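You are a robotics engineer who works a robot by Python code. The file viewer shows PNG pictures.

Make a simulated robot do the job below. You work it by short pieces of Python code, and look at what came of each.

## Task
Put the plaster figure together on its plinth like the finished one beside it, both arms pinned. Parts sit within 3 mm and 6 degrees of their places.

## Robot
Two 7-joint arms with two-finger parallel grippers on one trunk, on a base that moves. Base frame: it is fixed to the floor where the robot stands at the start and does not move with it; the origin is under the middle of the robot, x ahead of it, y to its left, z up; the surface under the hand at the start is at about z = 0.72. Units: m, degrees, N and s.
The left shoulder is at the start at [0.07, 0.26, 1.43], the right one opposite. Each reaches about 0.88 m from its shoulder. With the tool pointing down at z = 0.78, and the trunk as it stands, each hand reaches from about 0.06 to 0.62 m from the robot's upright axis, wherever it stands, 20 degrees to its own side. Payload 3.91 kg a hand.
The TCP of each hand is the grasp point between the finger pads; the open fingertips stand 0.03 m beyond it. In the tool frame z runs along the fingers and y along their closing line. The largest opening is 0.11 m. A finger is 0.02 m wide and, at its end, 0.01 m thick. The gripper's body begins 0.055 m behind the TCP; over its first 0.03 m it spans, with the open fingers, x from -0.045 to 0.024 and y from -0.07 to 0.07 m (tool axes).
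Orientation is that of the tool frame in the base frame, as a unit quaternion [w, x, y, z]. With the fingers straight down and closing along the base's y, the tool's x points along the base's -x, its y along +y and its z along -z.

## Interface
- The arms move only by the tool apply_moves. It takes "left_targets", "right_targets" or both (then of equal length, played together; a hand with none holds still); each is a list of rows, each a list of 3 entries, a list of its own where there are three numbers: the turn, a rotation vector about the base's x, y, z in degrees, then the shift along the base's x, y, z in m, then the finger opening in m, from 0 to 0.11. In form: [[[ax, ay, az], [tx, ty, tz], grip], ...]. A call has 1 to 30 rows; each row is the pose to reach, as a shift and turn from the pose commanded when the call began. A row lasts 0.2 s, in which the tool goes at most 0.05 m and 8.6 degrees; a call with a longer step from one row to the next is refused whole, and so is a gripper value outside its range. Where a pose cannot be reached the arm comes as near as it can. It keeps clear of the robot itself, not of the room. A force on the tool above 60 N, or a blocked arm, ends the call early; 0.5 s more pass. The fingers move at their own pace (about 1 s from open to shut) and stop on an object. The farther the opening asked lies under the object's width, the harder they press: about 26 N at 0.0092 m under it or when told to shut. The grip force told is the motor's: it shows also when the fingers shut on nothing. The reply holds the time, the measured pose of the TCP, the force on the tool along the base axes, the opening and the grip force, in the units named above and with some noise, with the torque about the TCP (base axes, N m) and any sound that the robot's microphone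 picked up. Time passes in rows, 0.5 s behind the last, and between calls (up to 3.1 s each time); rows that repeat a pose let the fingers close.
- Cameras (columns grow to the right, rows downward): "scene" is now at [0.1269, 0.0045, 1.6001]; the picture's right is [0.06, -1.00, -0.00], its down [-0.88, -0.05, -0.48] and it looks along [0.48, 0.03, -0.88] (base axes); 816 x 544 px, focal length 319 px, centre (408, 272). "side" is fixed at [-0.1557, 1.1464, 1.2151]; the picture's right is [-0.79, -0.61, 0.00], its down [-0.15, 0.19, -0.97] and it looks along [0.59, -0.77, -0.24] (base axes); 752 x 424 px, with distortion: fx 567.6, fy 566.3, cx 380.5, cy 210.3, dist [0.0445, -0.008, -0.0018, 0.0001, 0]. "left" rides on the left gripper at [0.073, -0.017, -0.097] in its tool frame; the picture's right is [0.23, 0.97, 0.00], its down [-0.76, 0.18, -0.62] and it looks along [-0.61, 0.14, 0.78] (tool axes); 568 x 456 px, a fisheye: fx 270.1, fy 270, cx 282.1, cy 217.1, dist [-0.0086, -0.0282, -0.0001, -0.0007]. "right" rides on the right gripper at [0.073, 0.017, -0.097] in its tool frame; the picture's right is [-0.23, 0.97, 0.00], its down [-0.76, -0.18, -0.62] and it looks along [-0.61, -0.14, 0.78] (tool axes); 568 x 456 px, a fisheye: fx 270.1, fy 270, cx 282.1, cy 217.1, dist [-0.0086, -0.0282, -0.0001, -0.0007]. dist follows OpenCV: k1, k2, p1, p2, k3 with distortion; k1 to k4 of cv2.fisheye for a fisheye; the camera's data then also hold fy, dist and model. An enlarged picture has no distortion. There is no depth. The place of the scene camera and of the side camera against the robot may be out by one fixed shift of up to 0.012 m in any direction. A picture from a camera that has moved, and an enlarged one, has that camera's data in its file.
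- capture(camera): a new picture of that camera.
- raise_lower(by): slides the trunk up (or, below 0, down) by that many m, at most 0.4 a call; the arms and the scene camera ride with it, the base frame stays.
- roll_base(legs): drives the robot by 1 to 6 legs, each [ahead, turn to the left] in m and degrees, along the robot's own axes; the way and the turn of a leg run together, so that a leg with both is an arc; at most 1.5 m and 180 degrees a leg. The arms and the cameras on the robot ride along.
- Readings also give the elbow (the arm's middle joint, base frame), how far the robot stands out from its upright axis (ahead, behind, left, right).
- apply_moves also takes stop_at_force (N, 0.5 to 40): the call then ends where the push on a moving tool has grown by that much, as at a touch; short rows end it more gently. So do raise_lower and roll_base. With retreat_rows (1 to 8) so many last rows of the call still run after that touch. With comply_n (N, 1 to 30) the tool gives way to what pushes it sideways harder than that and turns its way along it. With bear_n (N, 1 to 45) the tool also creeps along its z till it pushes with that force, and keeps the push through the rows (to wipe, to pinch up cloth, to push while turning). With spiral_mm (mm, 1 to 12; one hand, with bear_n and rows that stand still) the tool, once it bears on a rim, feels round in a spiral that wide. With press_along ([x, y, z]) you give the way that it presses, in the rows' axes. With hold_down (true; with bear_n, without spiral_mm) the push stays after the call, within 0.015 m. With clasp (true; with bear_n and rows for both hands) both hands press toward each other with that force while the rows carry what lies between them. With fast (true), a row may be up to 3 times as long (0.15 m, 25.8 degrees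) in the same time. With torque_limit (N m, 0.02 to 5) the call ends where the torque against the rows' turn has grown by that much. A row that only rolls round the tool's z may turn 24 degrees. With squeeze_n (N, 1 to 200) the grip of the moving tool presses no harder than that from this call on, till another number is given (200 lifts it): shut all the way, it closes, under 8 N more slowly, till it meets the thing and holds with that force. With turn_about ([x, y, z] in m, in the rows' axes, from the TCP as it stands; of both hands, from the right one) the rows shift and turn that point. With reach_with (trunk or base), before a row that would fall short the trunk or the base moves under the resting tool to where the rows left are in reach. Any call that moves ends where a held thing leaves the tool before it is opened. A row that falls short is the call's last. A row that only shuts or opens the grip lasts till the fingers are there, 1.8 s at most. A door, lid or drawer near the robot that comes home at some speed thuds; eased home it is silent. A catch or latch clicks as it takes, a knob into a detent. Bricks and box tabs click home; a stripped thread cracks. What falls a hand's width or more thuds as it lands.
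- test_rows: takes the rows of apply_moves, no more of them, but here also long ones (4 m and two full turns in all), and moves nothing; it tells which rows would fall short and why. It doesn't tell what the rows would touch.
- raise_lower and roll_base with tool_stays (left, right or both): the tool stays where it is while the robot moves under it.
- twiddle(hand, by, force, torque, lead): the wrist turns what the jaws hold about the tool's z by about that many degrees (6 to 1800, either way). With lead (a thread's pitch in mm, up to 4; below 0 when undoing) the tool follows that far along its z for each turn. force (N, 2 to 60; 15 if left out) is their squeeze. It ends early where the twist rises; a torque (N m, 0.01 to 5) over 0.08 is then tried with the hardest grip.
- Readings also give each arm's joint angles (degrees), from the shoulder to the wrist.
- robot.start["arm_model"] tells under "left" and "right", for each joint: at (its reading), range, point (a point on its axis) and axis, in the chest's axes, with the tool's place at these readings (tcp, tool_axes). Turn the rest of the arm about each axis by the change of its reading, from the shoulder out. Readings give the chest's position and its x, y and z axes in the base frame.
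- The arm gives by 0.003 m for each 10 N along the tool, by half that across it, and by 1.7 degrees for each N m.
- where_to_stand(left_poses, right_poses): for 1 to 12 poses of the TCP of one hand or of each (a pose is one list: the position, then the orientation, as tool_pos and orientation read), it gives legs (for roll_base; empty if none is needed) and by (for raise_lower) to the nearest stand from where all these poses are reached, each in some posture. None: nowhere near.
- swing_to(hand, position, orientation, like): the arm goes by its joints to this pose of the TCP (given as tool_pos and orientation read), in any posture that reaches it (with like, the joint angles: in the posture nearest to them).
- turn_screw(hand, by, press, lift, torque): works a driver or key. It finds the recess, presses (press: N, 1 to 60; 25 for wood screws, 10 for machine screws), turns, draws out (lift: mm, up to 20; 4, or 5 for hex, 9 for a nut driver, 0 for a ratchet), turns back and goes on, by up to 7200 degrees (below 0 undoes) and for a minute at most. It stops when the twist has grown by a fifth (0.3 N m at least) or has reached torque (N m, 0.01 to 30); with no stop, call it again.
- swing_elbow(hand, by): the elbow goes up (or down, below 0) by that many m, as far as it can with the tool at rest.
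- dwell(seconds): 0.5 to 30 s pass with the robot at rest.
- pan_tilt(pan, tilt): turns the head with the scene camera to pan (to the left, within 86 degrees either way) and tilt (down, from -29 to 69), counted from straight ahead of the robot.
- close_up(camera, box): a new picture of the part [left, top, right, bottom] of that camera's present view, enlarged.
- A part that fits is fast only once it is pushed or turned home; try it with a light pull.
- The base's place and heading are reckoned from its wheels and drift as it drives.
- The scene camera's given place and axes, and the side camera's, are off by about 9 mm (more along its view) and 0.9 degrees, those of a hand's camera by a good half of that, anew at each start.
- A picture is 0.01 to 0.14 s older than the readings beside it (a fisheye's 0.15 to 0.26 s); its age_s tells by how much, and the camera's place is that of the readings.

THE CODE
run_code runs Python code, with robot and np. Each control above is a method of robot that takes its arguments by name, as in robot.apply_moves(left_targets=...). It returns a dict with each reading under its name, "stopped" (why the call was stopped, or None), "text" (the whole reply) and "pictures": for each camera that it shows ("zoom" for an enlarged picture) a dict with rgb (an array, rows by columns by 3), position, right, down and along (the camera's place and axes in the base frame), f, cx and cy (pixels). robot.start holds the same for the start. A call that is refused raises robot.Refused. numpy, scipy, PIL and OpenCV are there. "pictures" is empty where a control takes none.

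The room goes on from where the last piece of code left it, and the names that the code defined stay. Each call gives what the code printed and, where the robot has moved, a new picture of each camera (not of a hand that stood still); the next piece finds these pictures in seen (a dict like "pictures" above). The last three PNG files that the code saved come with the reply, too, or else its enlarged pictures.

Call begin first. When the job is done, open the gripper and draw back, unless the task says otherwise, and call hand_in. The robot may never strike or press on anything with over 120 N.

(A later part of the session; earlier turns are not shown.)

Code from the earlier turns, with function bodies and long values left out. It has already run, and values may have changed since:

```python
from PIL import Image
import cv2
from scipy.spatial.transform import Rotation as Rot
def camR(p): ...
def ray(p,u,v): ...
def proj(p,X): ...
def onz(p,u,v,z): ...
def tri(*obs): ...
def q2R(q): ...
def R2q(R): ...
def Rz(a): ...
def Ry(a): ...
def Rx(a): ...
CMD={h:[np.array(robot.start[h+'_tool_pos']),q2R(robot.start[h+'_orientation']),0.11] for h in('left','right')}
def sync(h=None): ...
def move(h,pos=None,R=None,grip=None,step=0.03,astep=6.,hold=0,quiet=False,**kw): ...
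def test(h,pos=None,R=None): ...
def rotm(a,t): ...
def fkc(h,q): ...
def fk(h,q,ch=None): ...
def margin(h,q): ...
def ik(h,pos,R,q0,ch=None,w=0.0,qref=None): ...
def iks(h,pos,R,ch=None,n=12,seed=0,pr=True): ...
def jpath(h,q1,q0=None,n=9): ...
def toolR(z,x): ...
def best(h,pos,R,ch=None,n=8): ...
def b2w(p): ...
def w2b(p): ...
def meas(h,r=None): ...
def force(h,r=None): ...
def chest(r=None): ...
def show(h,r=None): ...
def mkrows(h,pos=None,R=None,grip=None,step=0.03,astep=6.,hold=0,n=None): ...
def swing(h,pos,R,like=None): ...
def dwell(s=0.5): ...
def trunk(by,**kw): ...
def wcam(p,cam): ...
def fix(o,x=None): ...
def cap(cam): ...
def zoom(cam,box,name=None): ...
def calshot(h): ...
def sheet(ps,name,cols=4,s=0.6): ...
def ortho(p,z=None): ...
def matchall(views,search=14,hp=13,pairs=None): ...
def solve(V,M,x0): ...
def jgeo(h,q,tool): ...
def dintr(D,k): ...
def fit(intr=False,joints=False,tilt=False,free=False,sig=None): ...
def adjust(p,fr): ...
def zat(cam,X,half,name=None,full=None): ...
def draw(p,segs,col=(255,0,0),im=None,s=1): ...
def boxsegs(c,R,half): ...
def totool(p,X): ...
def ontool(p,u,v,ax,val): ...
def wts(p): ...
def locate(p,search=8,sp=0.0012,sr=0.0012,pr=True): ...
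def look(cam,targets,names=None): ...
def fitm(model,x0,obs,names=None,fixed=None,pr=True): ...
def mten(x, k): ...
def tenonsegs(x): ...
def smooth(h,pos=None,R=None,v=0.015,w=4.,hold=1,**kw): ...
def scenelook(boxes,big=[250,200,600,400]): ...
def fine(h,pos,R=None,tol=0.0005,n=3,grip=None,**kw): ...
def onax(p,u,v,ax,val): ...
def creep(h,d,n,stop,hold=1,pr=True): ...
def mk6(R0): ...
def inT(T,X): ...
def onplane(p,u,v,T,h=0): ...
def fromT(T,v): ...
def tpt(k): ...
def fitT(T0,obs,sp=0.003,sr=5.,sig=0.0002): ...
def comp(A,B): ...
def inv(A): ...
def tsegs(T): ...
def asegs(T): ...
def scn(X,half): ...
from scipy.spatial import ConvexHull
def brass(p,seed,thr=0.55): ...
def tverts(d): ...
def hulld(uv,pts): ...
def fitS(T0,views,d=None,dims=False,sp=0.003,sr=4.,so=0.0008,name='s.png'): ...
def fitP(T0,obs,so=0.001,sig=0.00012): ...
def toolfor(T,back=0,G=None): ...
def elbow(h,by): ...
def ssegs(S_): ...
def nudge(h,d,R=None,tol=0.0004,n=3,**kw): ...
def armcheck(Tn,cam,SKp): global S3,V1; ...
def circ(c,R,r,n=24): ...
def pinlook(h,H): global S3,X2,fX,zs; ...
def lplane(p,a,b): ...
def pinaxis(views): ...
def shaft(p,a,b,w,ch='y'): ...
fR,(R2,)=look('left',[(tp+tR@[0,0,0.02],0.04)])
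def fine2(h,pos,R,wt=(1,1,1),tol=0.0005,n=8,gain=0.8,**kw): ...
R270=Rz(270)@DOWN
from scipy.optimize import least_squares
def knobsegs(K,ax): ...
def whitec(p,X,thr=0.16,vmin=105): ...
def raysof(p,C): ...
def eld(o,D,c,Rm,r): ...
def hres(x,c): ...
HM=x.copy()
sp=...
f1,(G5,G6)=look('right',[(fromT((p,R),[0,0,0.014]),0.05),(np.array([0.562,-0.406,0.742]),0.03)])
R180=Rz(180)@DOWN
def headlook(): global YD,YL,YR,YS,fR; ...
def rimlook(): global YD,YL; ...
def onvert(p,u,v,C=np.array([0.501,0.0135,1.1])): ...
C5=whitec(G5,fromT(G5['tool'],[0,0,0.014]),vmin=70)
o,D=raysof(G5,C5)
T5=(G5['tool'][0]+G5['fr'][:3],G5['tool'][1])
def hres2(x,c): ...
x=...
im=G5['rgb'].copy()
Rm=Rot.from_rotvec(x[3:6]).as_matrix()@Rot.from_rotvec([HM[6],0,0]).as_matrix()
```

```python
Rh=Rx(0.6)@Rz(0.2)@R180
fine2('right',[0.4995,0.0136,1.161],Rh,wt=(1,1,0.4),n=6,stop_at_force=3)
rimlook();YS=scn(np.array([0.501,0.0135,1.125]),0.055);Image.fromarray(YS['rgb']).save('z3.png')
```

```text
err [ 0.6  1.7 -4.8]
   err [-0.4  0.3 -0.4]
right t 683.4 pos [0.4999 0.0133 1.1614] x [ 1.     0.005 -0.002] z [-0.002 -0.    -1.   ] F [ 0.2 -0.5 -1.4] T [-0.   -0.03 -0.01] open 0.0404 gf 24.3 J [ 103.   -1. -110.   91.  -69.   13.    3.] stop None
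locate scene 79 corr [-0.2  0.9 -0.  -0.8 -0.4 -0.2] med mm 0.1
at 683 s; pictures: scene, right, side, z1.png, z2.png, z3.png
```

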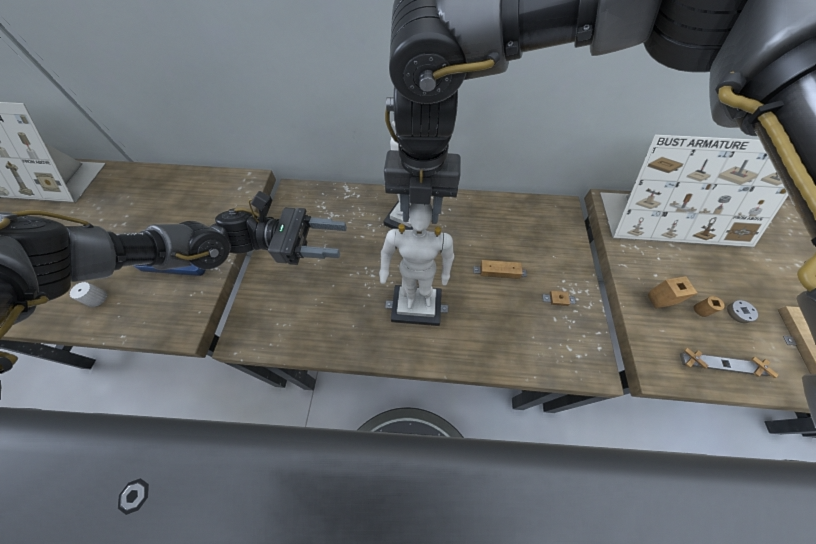

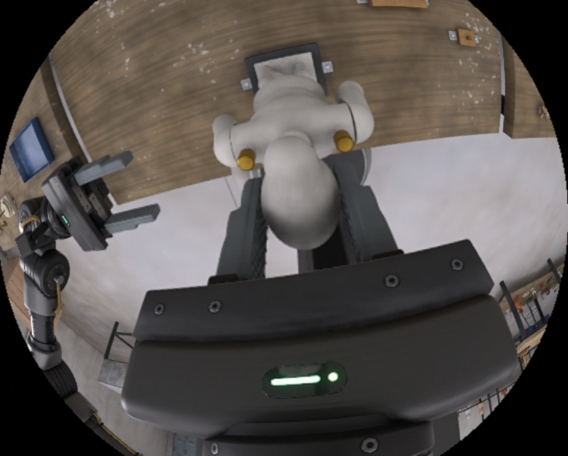

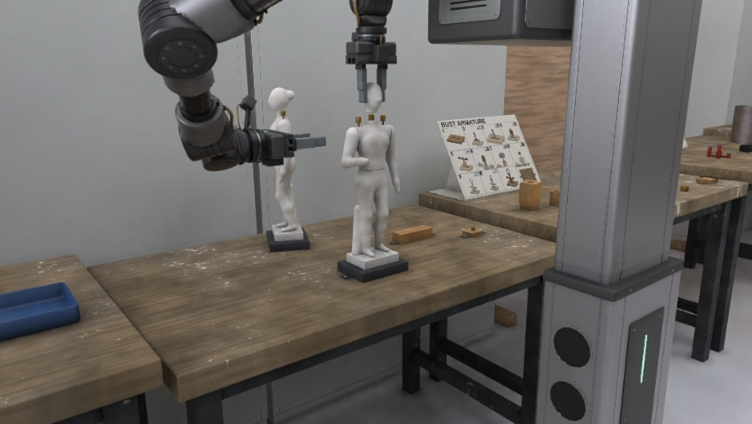

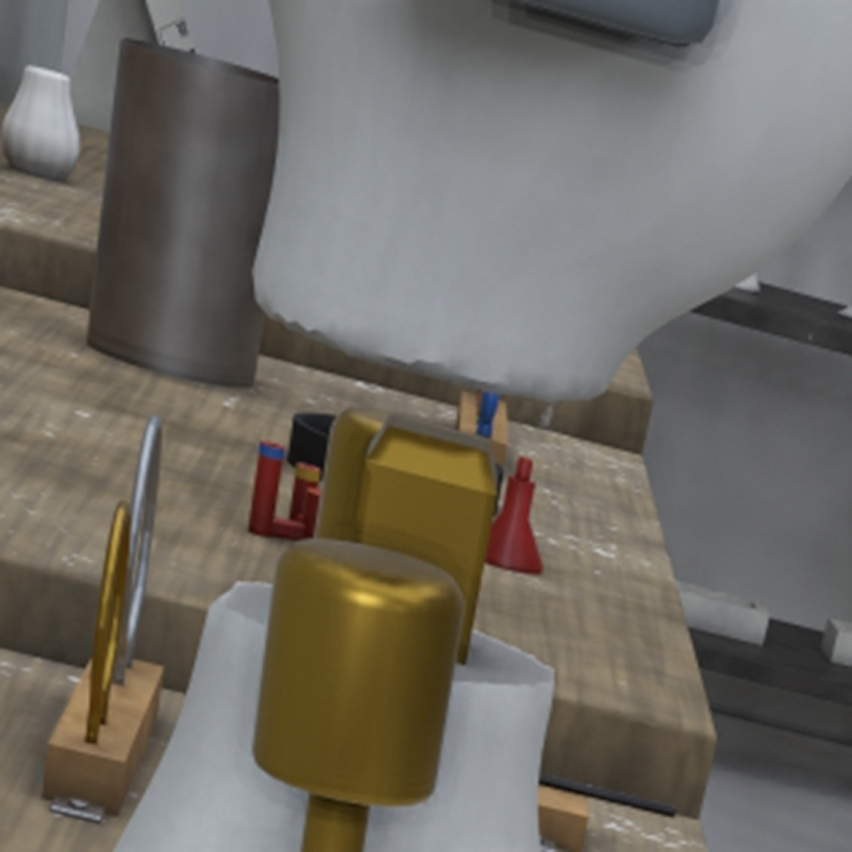

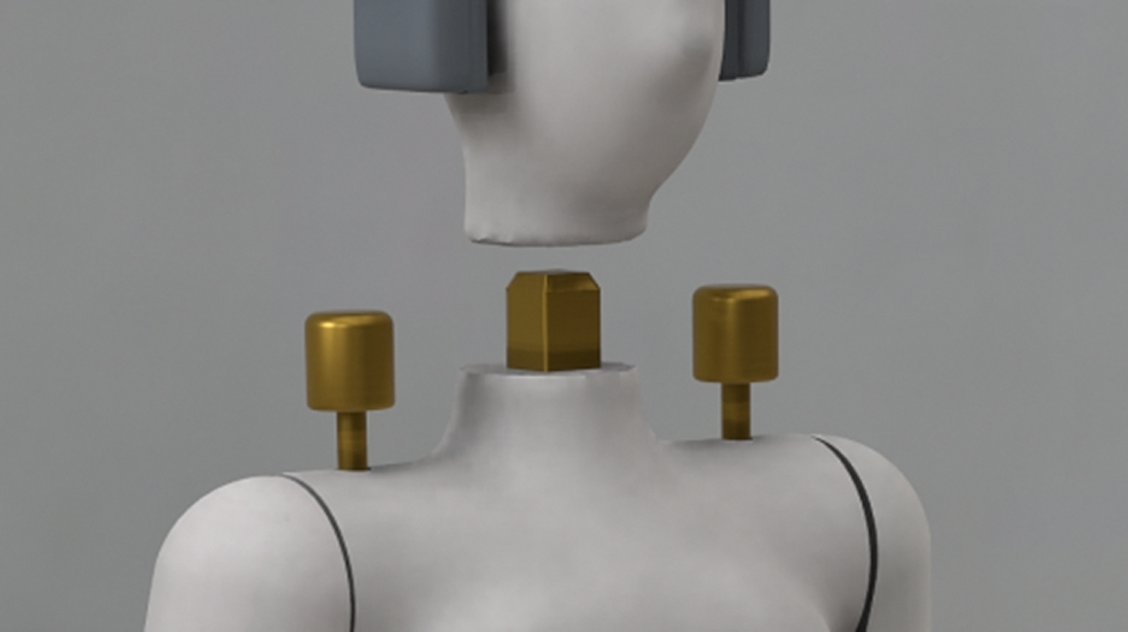

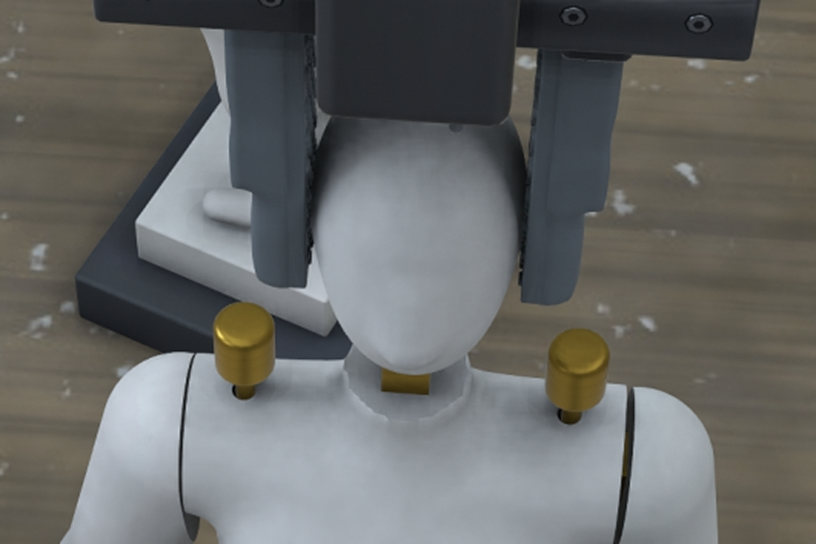

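```python
def rimdiff(L,D):
    A=[];B=[]
    for nm,p,pts in [('left',YL,L),('side',YD,D)]:
        q=np.array([onvert(p,a[0]/1.5,a[1]/1.5)[0] for a in pts]);d=(q[0]+q[1]-q[2]-q[3])/2;print(nm,q.round(1).tolist(),'diff',d);A.append(onvert(p,0,0)[1][:2]);B.append(d[0])
    o=np.linalg.solve(np.array(A),np.array(B));print('head minus neck mm',o);return o
o=rimdiff([(253,292),(609,385),(210,600),(554,672)],[(465,232),(647,230),(460,372),(638,371)])
print('head centre',onax(YS,420.5,212,0,0.4982),'tenon',onax(YS,405.5,392,0,0.4965))
```

```text
left [[-14.7, 1110.6], [12.2, 1110.7], [-14.8, 1090.1], [12.4, 1091.1]] diff [-0.0858 20.0548]
side [[-14.0, 1114.9], [12.6, 1115.1], [-14.9, 1094.5], [11.3, 1094.6]] diff [ 1.1087 20.4142]
head minus neck mm [ 0.071  -1.4311]
head centre [0.4982 0.0117 1.1474] tenon [0.4965 0.0132 1.091 ]
at 683 s; pictures: none, as the robot has not moved
```

```python
p,R=meas('right')
fine2('right',p+[0,0.0014,-0.002],Rh,wt=(1,1,0.4),n=6,tol=0.0004,stop_at_force=3)
rimlook();YS=scn(np.array([0.501,0.0135,1.125]),0.055);Image.fromarray(YS['rgb']).save('z3.png')
```

```text
err [ 0.   1.4 -2. ]
   err [ 0.7  0.1 -0.8]
   err [0.  0.5 0.1]
   err [-0.1  0.5  0.1]
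   err [-0.2 -1.9 -1.3]
   err [-0.2  0.6 -0.7]
right t 690.4 pos [0.4998 0.0152 1.1589] x [ 1.     0.011 -0.003] z [-0.003  0.01  -1.   ] F [ 0.4 -0.1 -1.7] T [-0.04 -0.02  0.  ] open 0.0404 gf 23.9 J [ 102.   -1. -110.   90.  -69.   12.    3.] stop None
locate scene 79 corr [-0.2  0.7 -0.  -0.7 -0.4 -0.2] med mm 0.1
at 690 s; pictures: scene, right, side, z1.png, z2.png, z3.png
```

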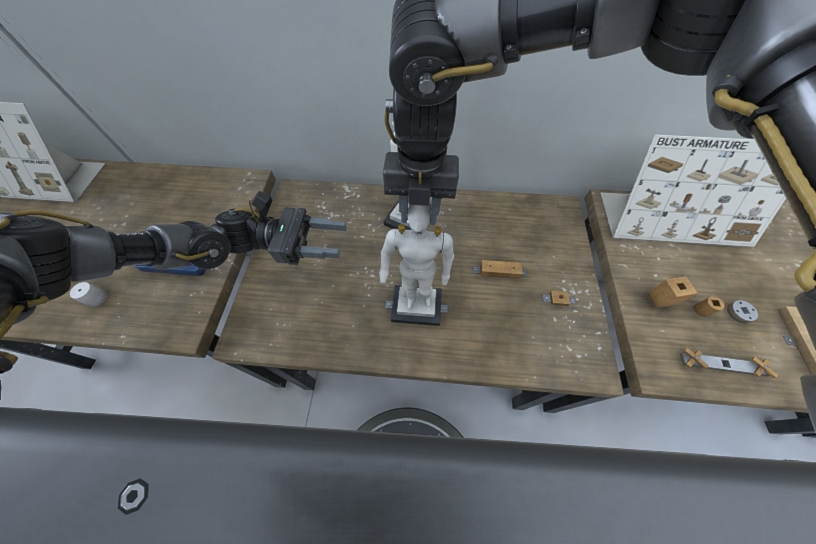

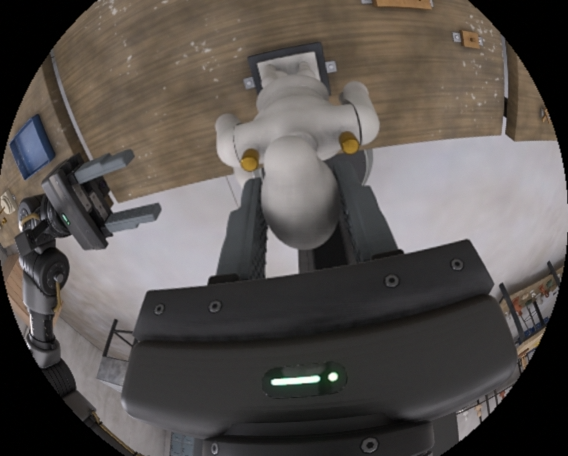

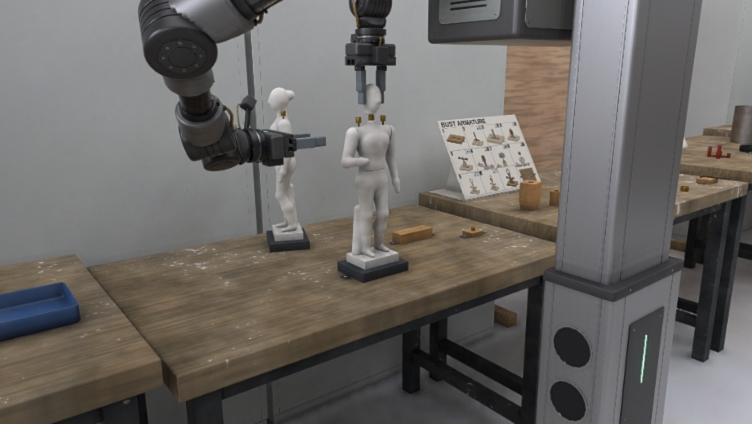

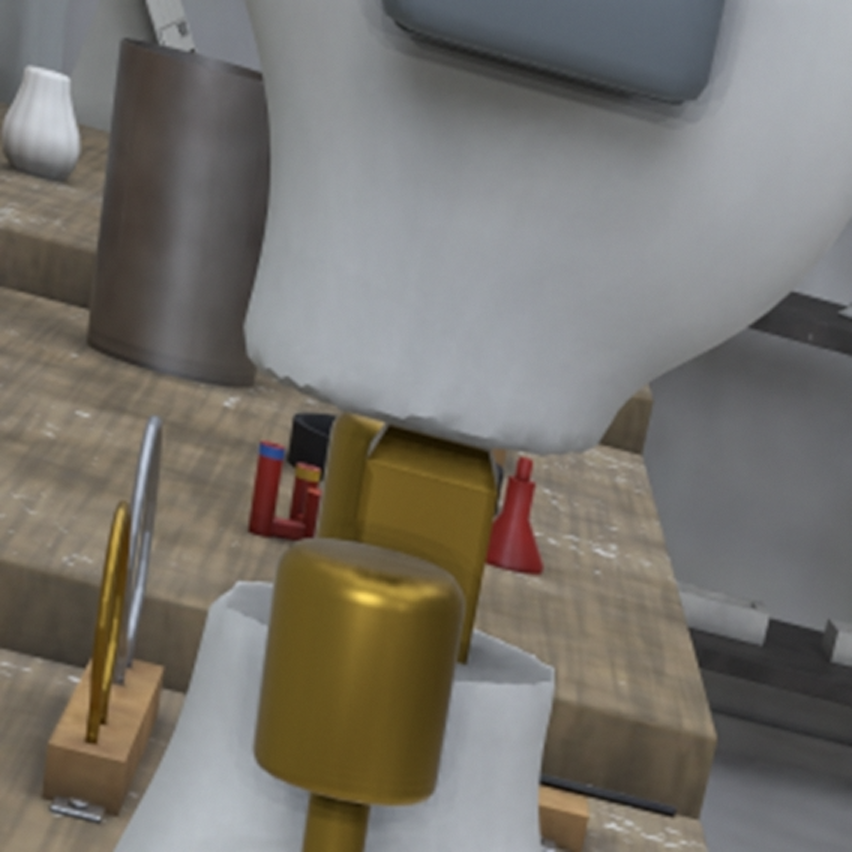

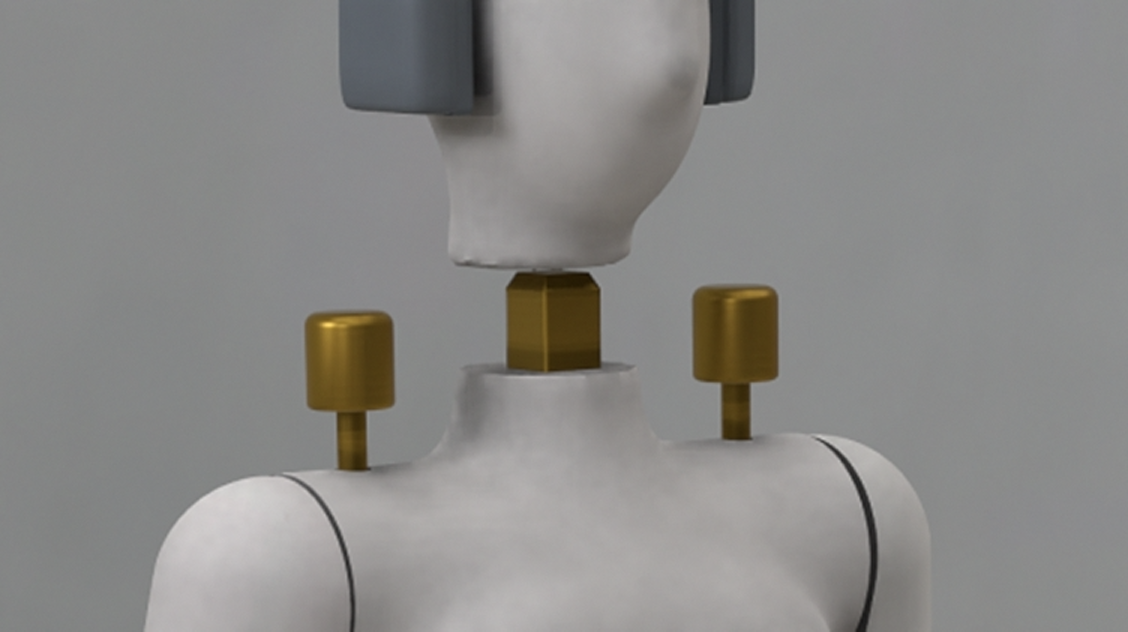

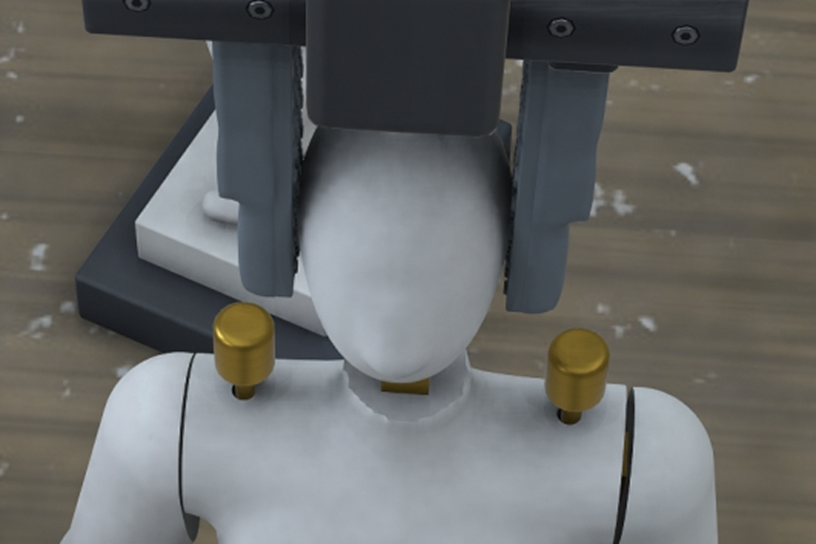

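```python
sync('right');p,R=meas('right')
move('right',p+[0,-0.0013,0.0003],hold=1,stop_at_force=3);dwell(0.5);show('right')
rimlook()
```

```text
right t 691.0 pos [0.5011 0.0143 1.1583] x [ 1.     0.011 -0.003] z [-0.003  0.01  -1.   ] F [ 0.   0.2 -1. ] T [-0.01  0.01 -0.02] open 0.0404 gf 24.1 J [ 102.   -1. -110.   90.  -69.   12.    3.] stop None
right t 691.5 pos [0.5011 0.0144 1.1583] x [ 1.     0.011 -0.003] z [-0.003  0.01  -1.   ] F [-0.2 -0.7 -0.8] T [ 0.04 -0.01  0.03] open 0.0404 gf 24.6 J [ 102.   -1. -110.   90.  -69.   12.    3.] stop None
at 691 s; pictures: scene, side, z1.png, z2.png
```

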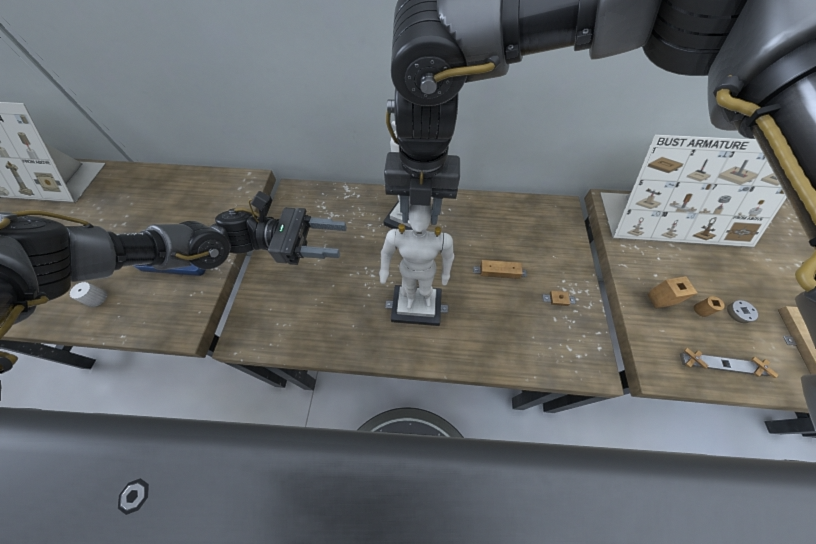

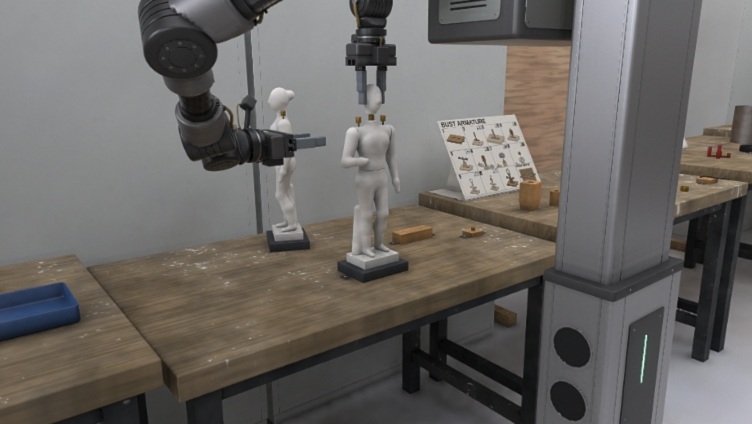

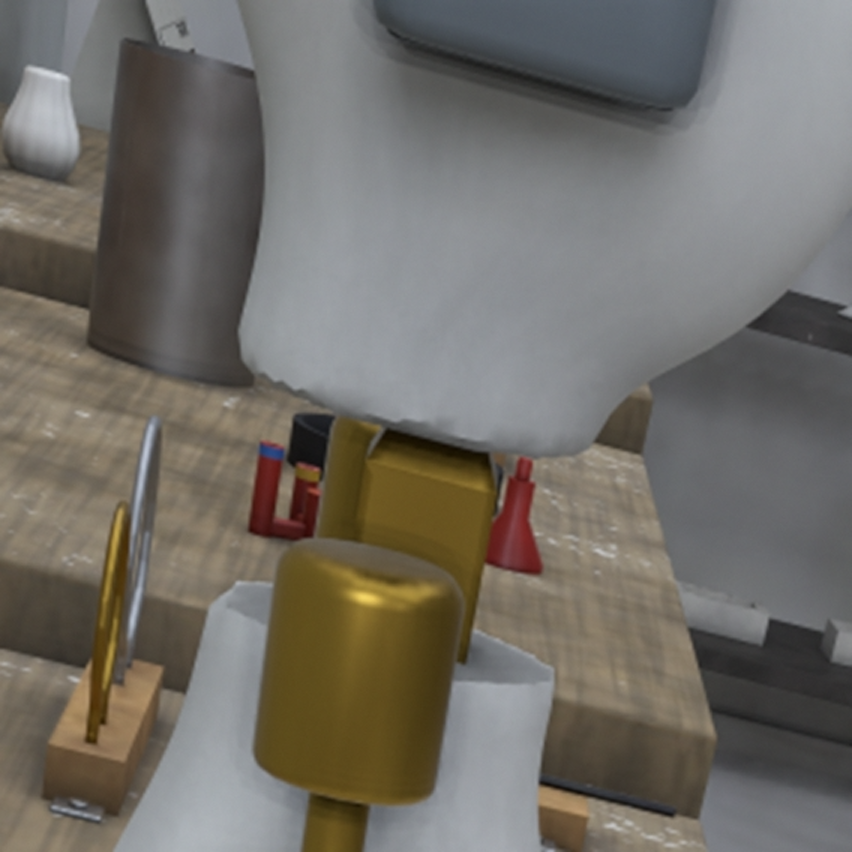

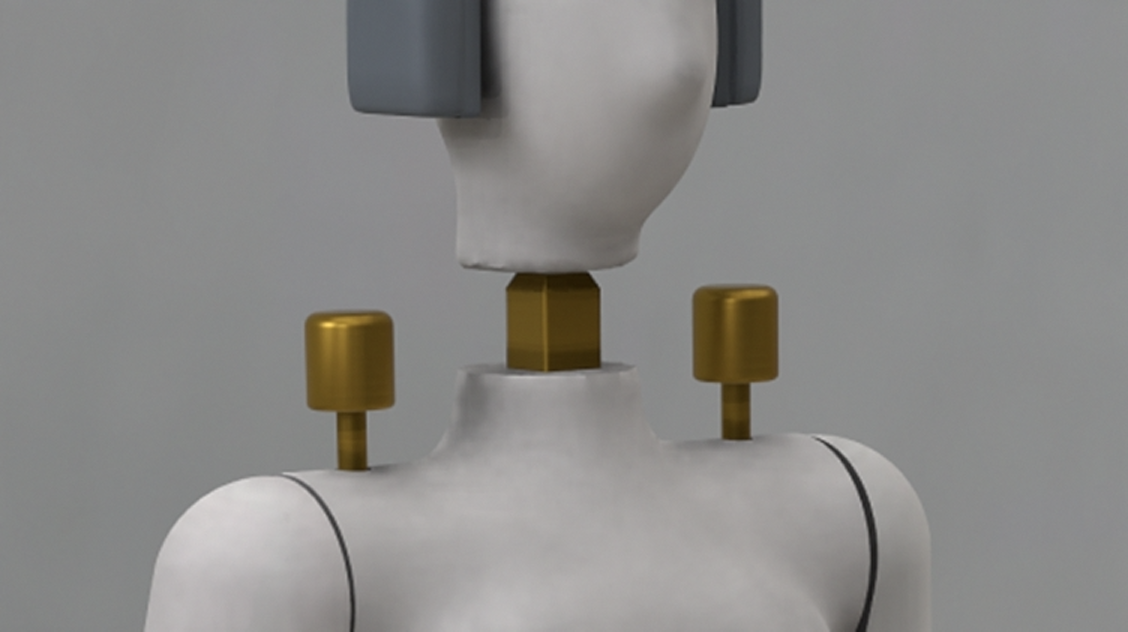

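```python
print(CMD['right'][0])
CMD['right'][0]=np.array([0.5001,0.0140,CMD['right'][0][2]]) if False else CMD['right'][0]
creep('right',[0,0,-0.0015],7,lambda F,p:F[2]>2.0 or np.hypot(F[0],F[1])>3.5)
dwell(0.5);show('right');rimlook()
```

```text
[0.4998 0.0139 1.1592]
0 [0.499  0.0133 1.1575] [ 0.   0.  -0.1] [-0.04 -0.02  0.  ] cmd [0.4998 0.0139 1.1577]
1 [0.499  0.0133 1.1566] [ 0.1  1.5 -0.9] [ 0.09  0.01 -0.02] cmd [0.4998 0.0139 1.1562]
2 [0.4989 0.0135 1.1553] [-0.6  2.2  2. ] [ 0.07  0.02 -0.01] cmd [0.4998 0.0139 1.1547]
3 [0.4995 0.0136 1.1527] [-2.1  0.5 -0.7] [0.05 0.07 0.01] cmd [0.4998 0.0139 1.1532]
4 [0.4994 0.0134 1.1526] [-0.8  1.8  0.3] [0.04 0.03 0.  ] cmd [0.4998 0.0139 1.1517]
5 [0.4994 0.0133 1.1499] [-1.1  1.7 -0.1] [ 0.08  0.06 -0.03] cmd [0.4998 0.0139 1.1502]
6 [0.4989 0.0136 1.149 ] [-0.1  0.2 -0.9] [-0.01  0.03 -0.01] cmd [0.4998 0.0139 1.1487]
right t 695.7 pos [0.4989 0.0135 1.1489] x [ 1.     0.011 -0.005] z [-0.006  0.011 -1.   ] F [-1.   0.9 -0.4] T [ 0.02  0.06 -0.02] open 0.0404 gf 24.0 J [ 101.   -1. -111.   90.  -68.   12.    2.] stop None
at 696 s; pictures: scene, right, side, z1.png, z2.png
```

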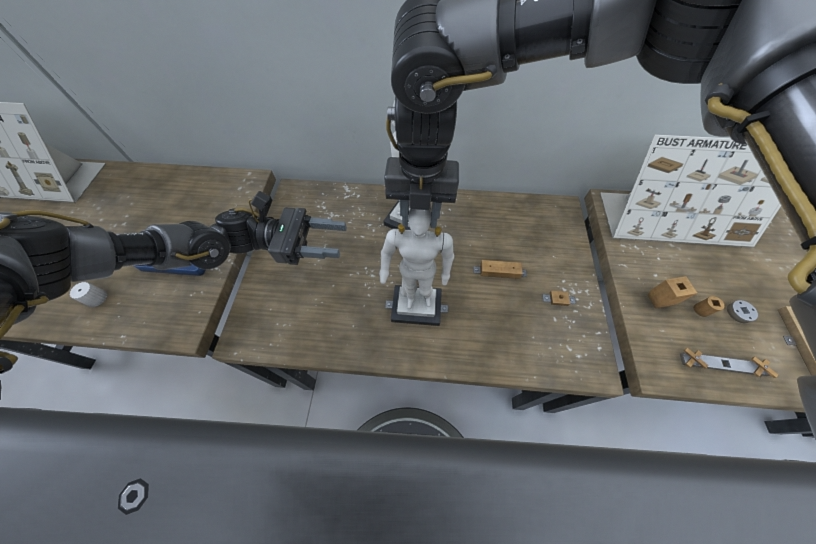

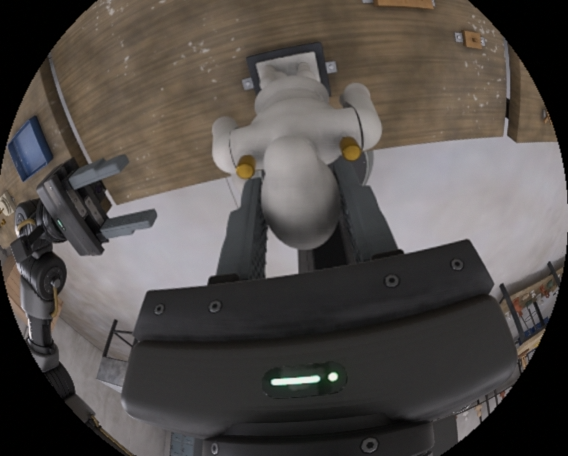

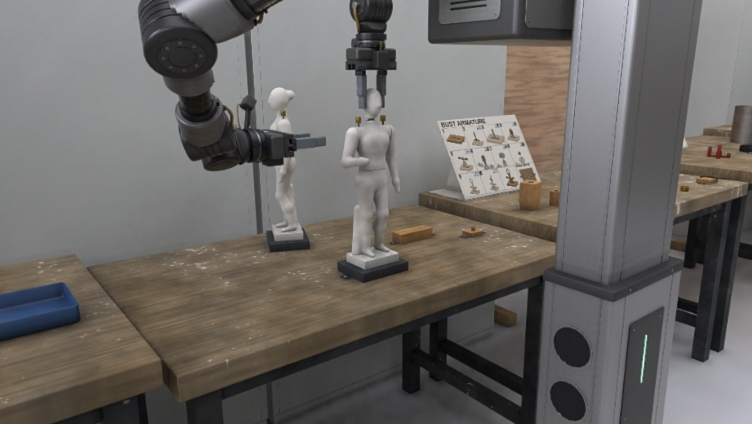

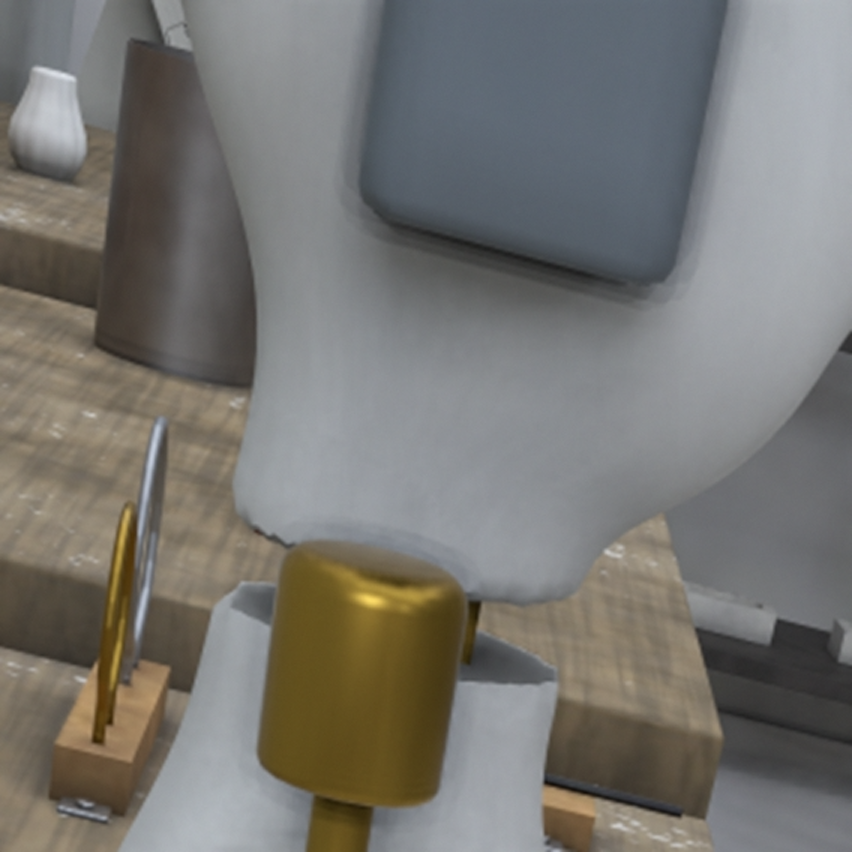

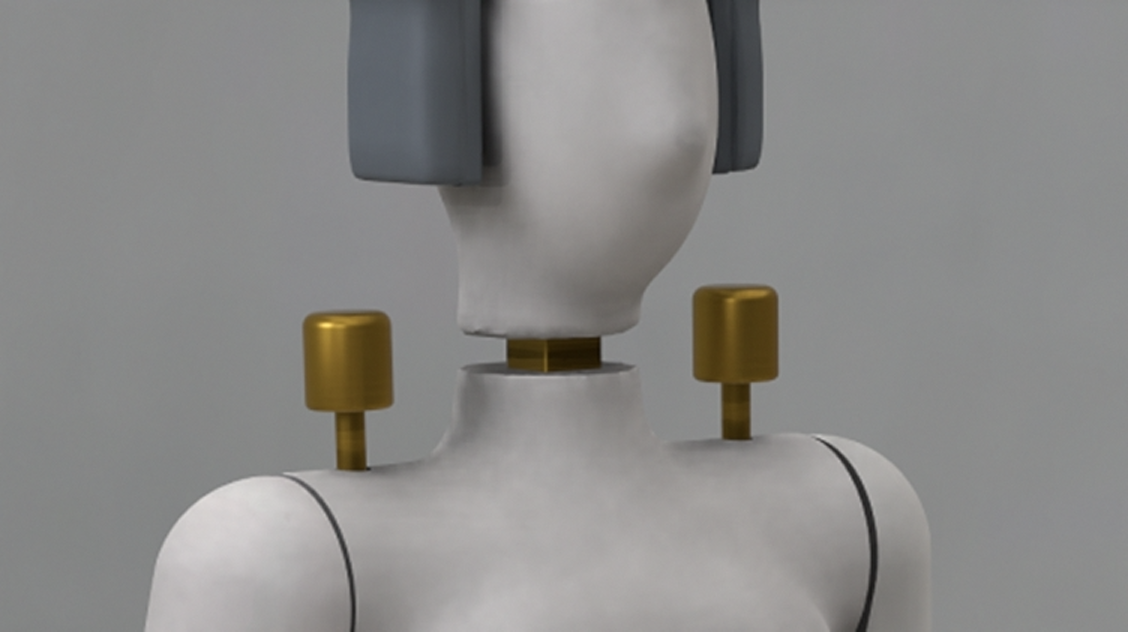

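```python
CMD['right'][0]=CMD['right'][0]+[-0.0003,0.0003,0]
creep('right',[0,0,-0.0012],8,lambda F,p:F[2]>3.5 or np.hypot(F[0],F[1])>4)
dwell(0.5);show('right');rimlook()
```

```text
0 [0.5008 0.0136 1.1477] [-0.6  2.6  0.4] [0.08 0.08 0.  ] cmd [0.4995 0.0142 1.1475]
1 [0.4997 0.0138 1.1456] [-1.6  1.1 -0.5] [ 0.02  0.01 -0.01] cmd [0.4995 0.0142 1.1463]
2 [0.4996 0.0132 1.1443] [-1.  -0.8 -0.3] [0.01 0.07 0.  ] cmd [0.4995 0.0142 1.1451]
3 [0.4997 0.013  1.1441] [-0.8  1.  -0.3] [ 0.03 -0.    0.01] cmd [0.4995 0.0142 1.1439]
4 [0.4991 0.014  1.1428] [0.  0.2 0.4] [ 0.03 -0.    0.03] cmd [0.4995 0.0142 1.1427]
5 [0.499  0.014  1.1428] [-0.4  0.3  3.3] [ 0.01  0.01 -0.01] cmd [0.4995 0.0142 1.1415]
6 [0.4988 0.0139 1.1427] [-0.2 -0.5  6.3] [ 0.1  -0.05 -0.03] cmd [0.4995 0.0142 1.1403]
right t 699.7 pos [0.4989 0.0139 1.1427] x [1.    0.013 0.001] z [ 0.001  0.01  -1.   ] F [ 0.1 -0.7  6.9] T [0.12 0.02 0.02] open 0.0404 gf 24.1 J [ 101.   -1. -111.   90.  -68.   11.    2.] stop None
at 700 s; pictures: scene, right, side, z1.png, z2.png
```

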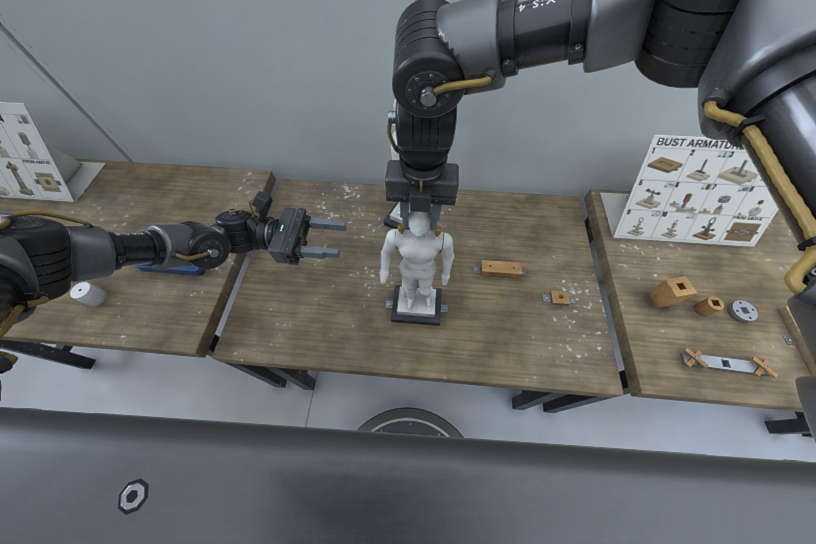

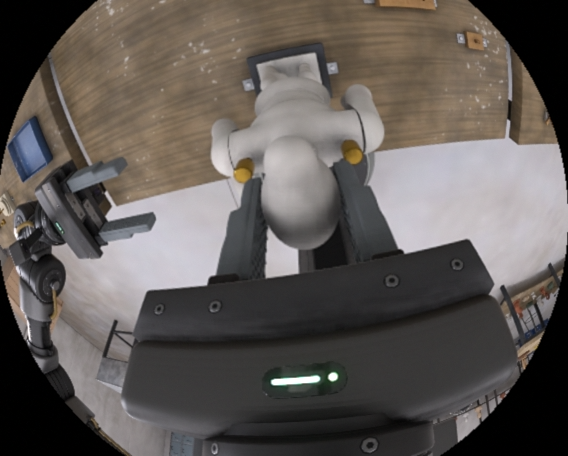

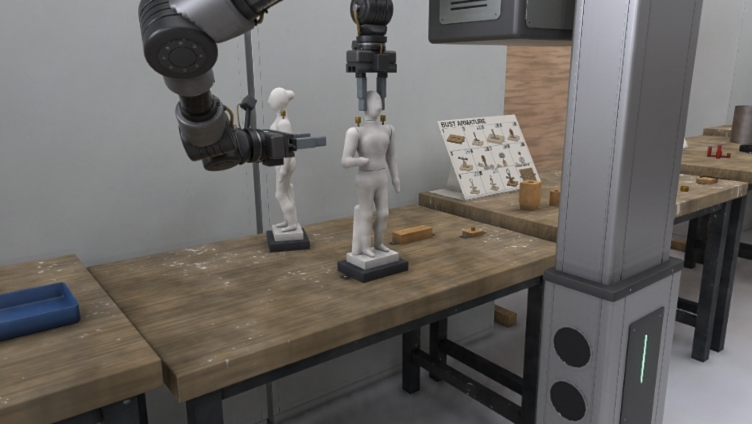

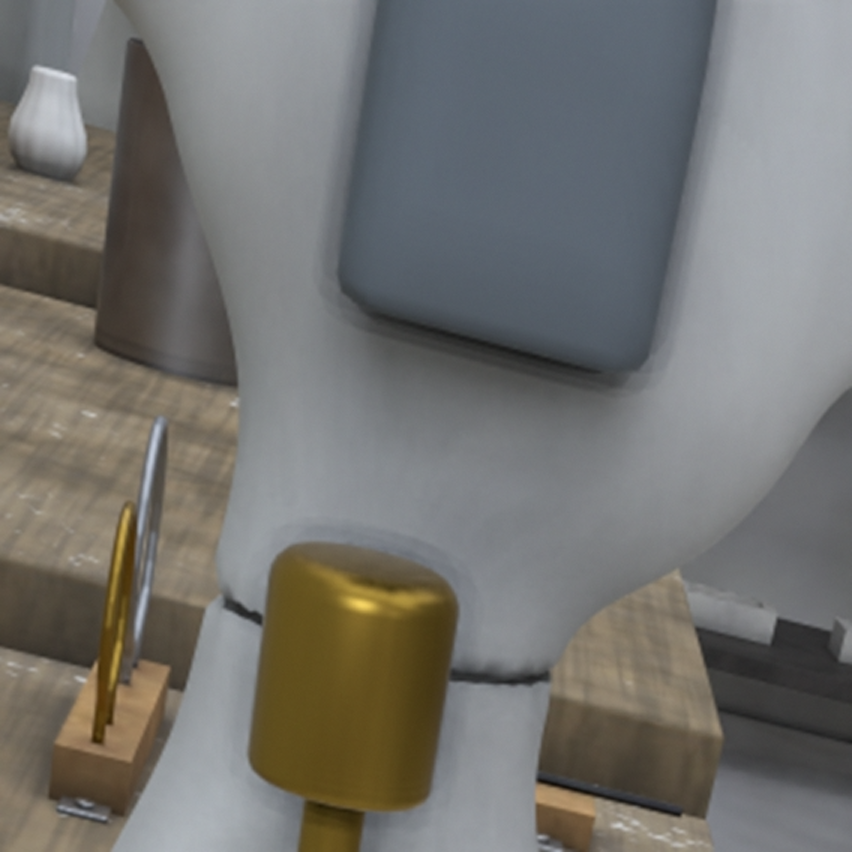

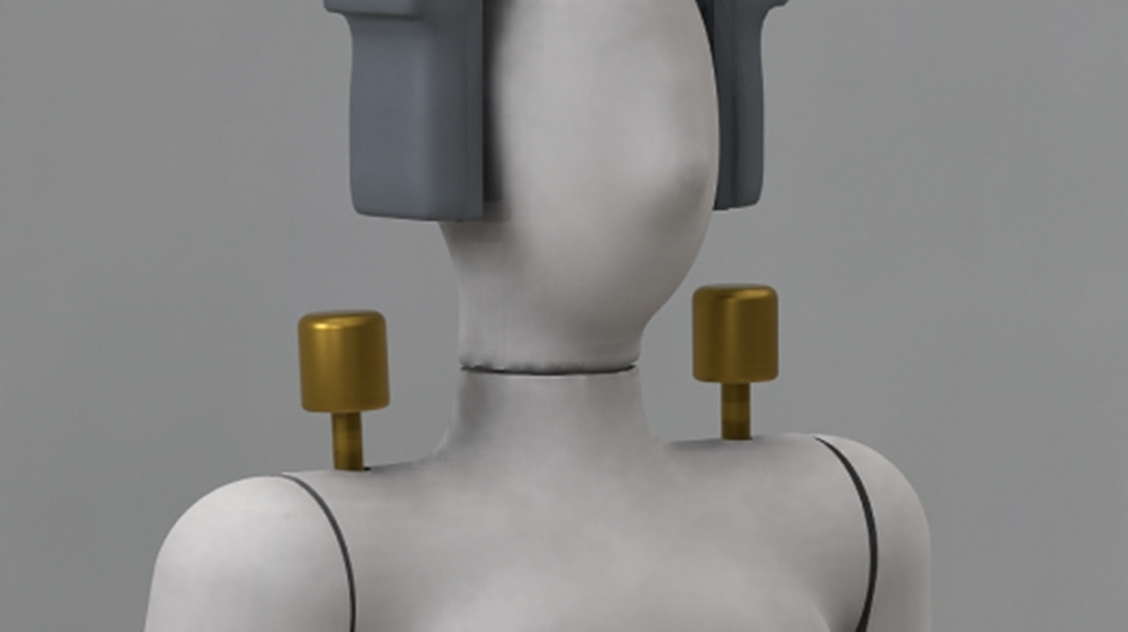

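```python
creep('right',[0,0,0.0008],4,lambda F,p:F[2]<1.5)
move('right',grip=0.062,hold=4);dwell(0.6);sync('right');show('right');p,R=meas('right')
r=move('right',[p[0],p[1],1.20],step=0.005,stop_at_force=3)
if not r['stopped']:
    move('right',[p[0],p[1],1.23],R180,step=0.015)
    move('right',[0.49,-0.20,1.24],R180,step=0.025)
move('left',[0.49,0.27,1.09],step=0.02,hold=1)
S1=scn(np.array([0.50,0.013,1.03]),0.12);Image.fromarray(S1['rgb']).save('z1.png')
zs=zat('side',np.array([0.50,0.013,1.06]),0.13);Image.fromarray(zs['rgb']).save('z2.png')
zs=zat('side',np.array([0.50,0.013,0.84]),0.16);Image.fromarray(zs['rgb']).save('z3.png')
```

```text
0 [0.4989 0.0139 1.1427] [0.  0.6 5.6] [ 0.11 -0.    0.02] cmd [0.4995 0.0142 1.1411]
1 [0.499  0.014  1.1427] [-0.3  1.1  4.7] [ 0.06 -0.04  0.  ] cmd [0.4995 0.0142 1.1419]
2 [0.499  0.014  1.1428] [-0.8 -0.7  3.4] [0.01 0.   0.01] cmd [0.4995 0.0142 1.1427]
3 [0.499  0.0141 1.1428] [-0.4 -0.8  0.5] [-0.03  0.04  0.01] cmd [0.4995 0.0142 1.1435]
right t 703.3 pos [0.4992 0.0143 1.1427] x [ 1.     0.011 -0.003] z [-0.003  0.008 -1.   ] F [ 0.1 -0.4 -0.7] T [-0.01 -0.    0.01] open 0.0617 gf 0.1 J [ 101.   -1. -111.   90.  -68.   11.    2.] stop None
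right t 703.9 pos [0.4992 0.0143 1.1427] x [ 1.     0.011 -0.003] z [-0.003  0.008 -1.   ] F [-0.2  0.6 -0.4] T [0.01 0.   0.01] open 0.0617 gf 0.1 J [ 101.   -1. -111.   90.  -68.   11.    2.] stop None
right t 706.8 pos [0.4987 0.0144 1.2019] x [ 1.     0.011 -0.003] z [-0.003  0.008 -1.   ] F [-0.2 -0.3 -0.2] T [-0.02  0.    0.03] open 0.0617 gf 0.0 J [ 107.   -1. -109.   92.  -70.   17.    4.] stop None
right t 707.6 pos [0.4989 0.0139 1.2324] x [ 1.    -0.003  0.002] z [ 0.002  0.002 -1.   ] F [0.4 0.3 0.1] T [ 0.01  0.   -0.01] open 0.0617 gf 0.1 J [ 112.   -1. -109.   92.  -70.   21.    5.] stop None
right t 709.9 pos [ 0.4888 -0.2016  1.2404] x [ 1.    -0.005  0.003] z [ 0.003  0.004 -1.   ] F [0.  0.3 0.2] T [-0.02 -0.01 -0.02] open 0.0617 gf 0.1 J [ 116.   30. -114.  115.  -71.   16.   -6.] stop None
left t 711.2 pos [0.4906 0.2696 1.09  ] x [-0.009  0.005  1.   ] z [-0.013 -1.     0.005] F [ 0.   0.6 -0.4] T [0.05 0.   0.03] open 0.056 gf 0.1 J [  58.   51. -104.   75.   20.   68. -116.] stop None
locate scene 92 corr [-0.2  0.7  0.1 -0.6 -0.3 -0.1] med mm 0.09
at 711 s; pictures: scene, right, left, side, z1.png, z2.png, z3.png
```

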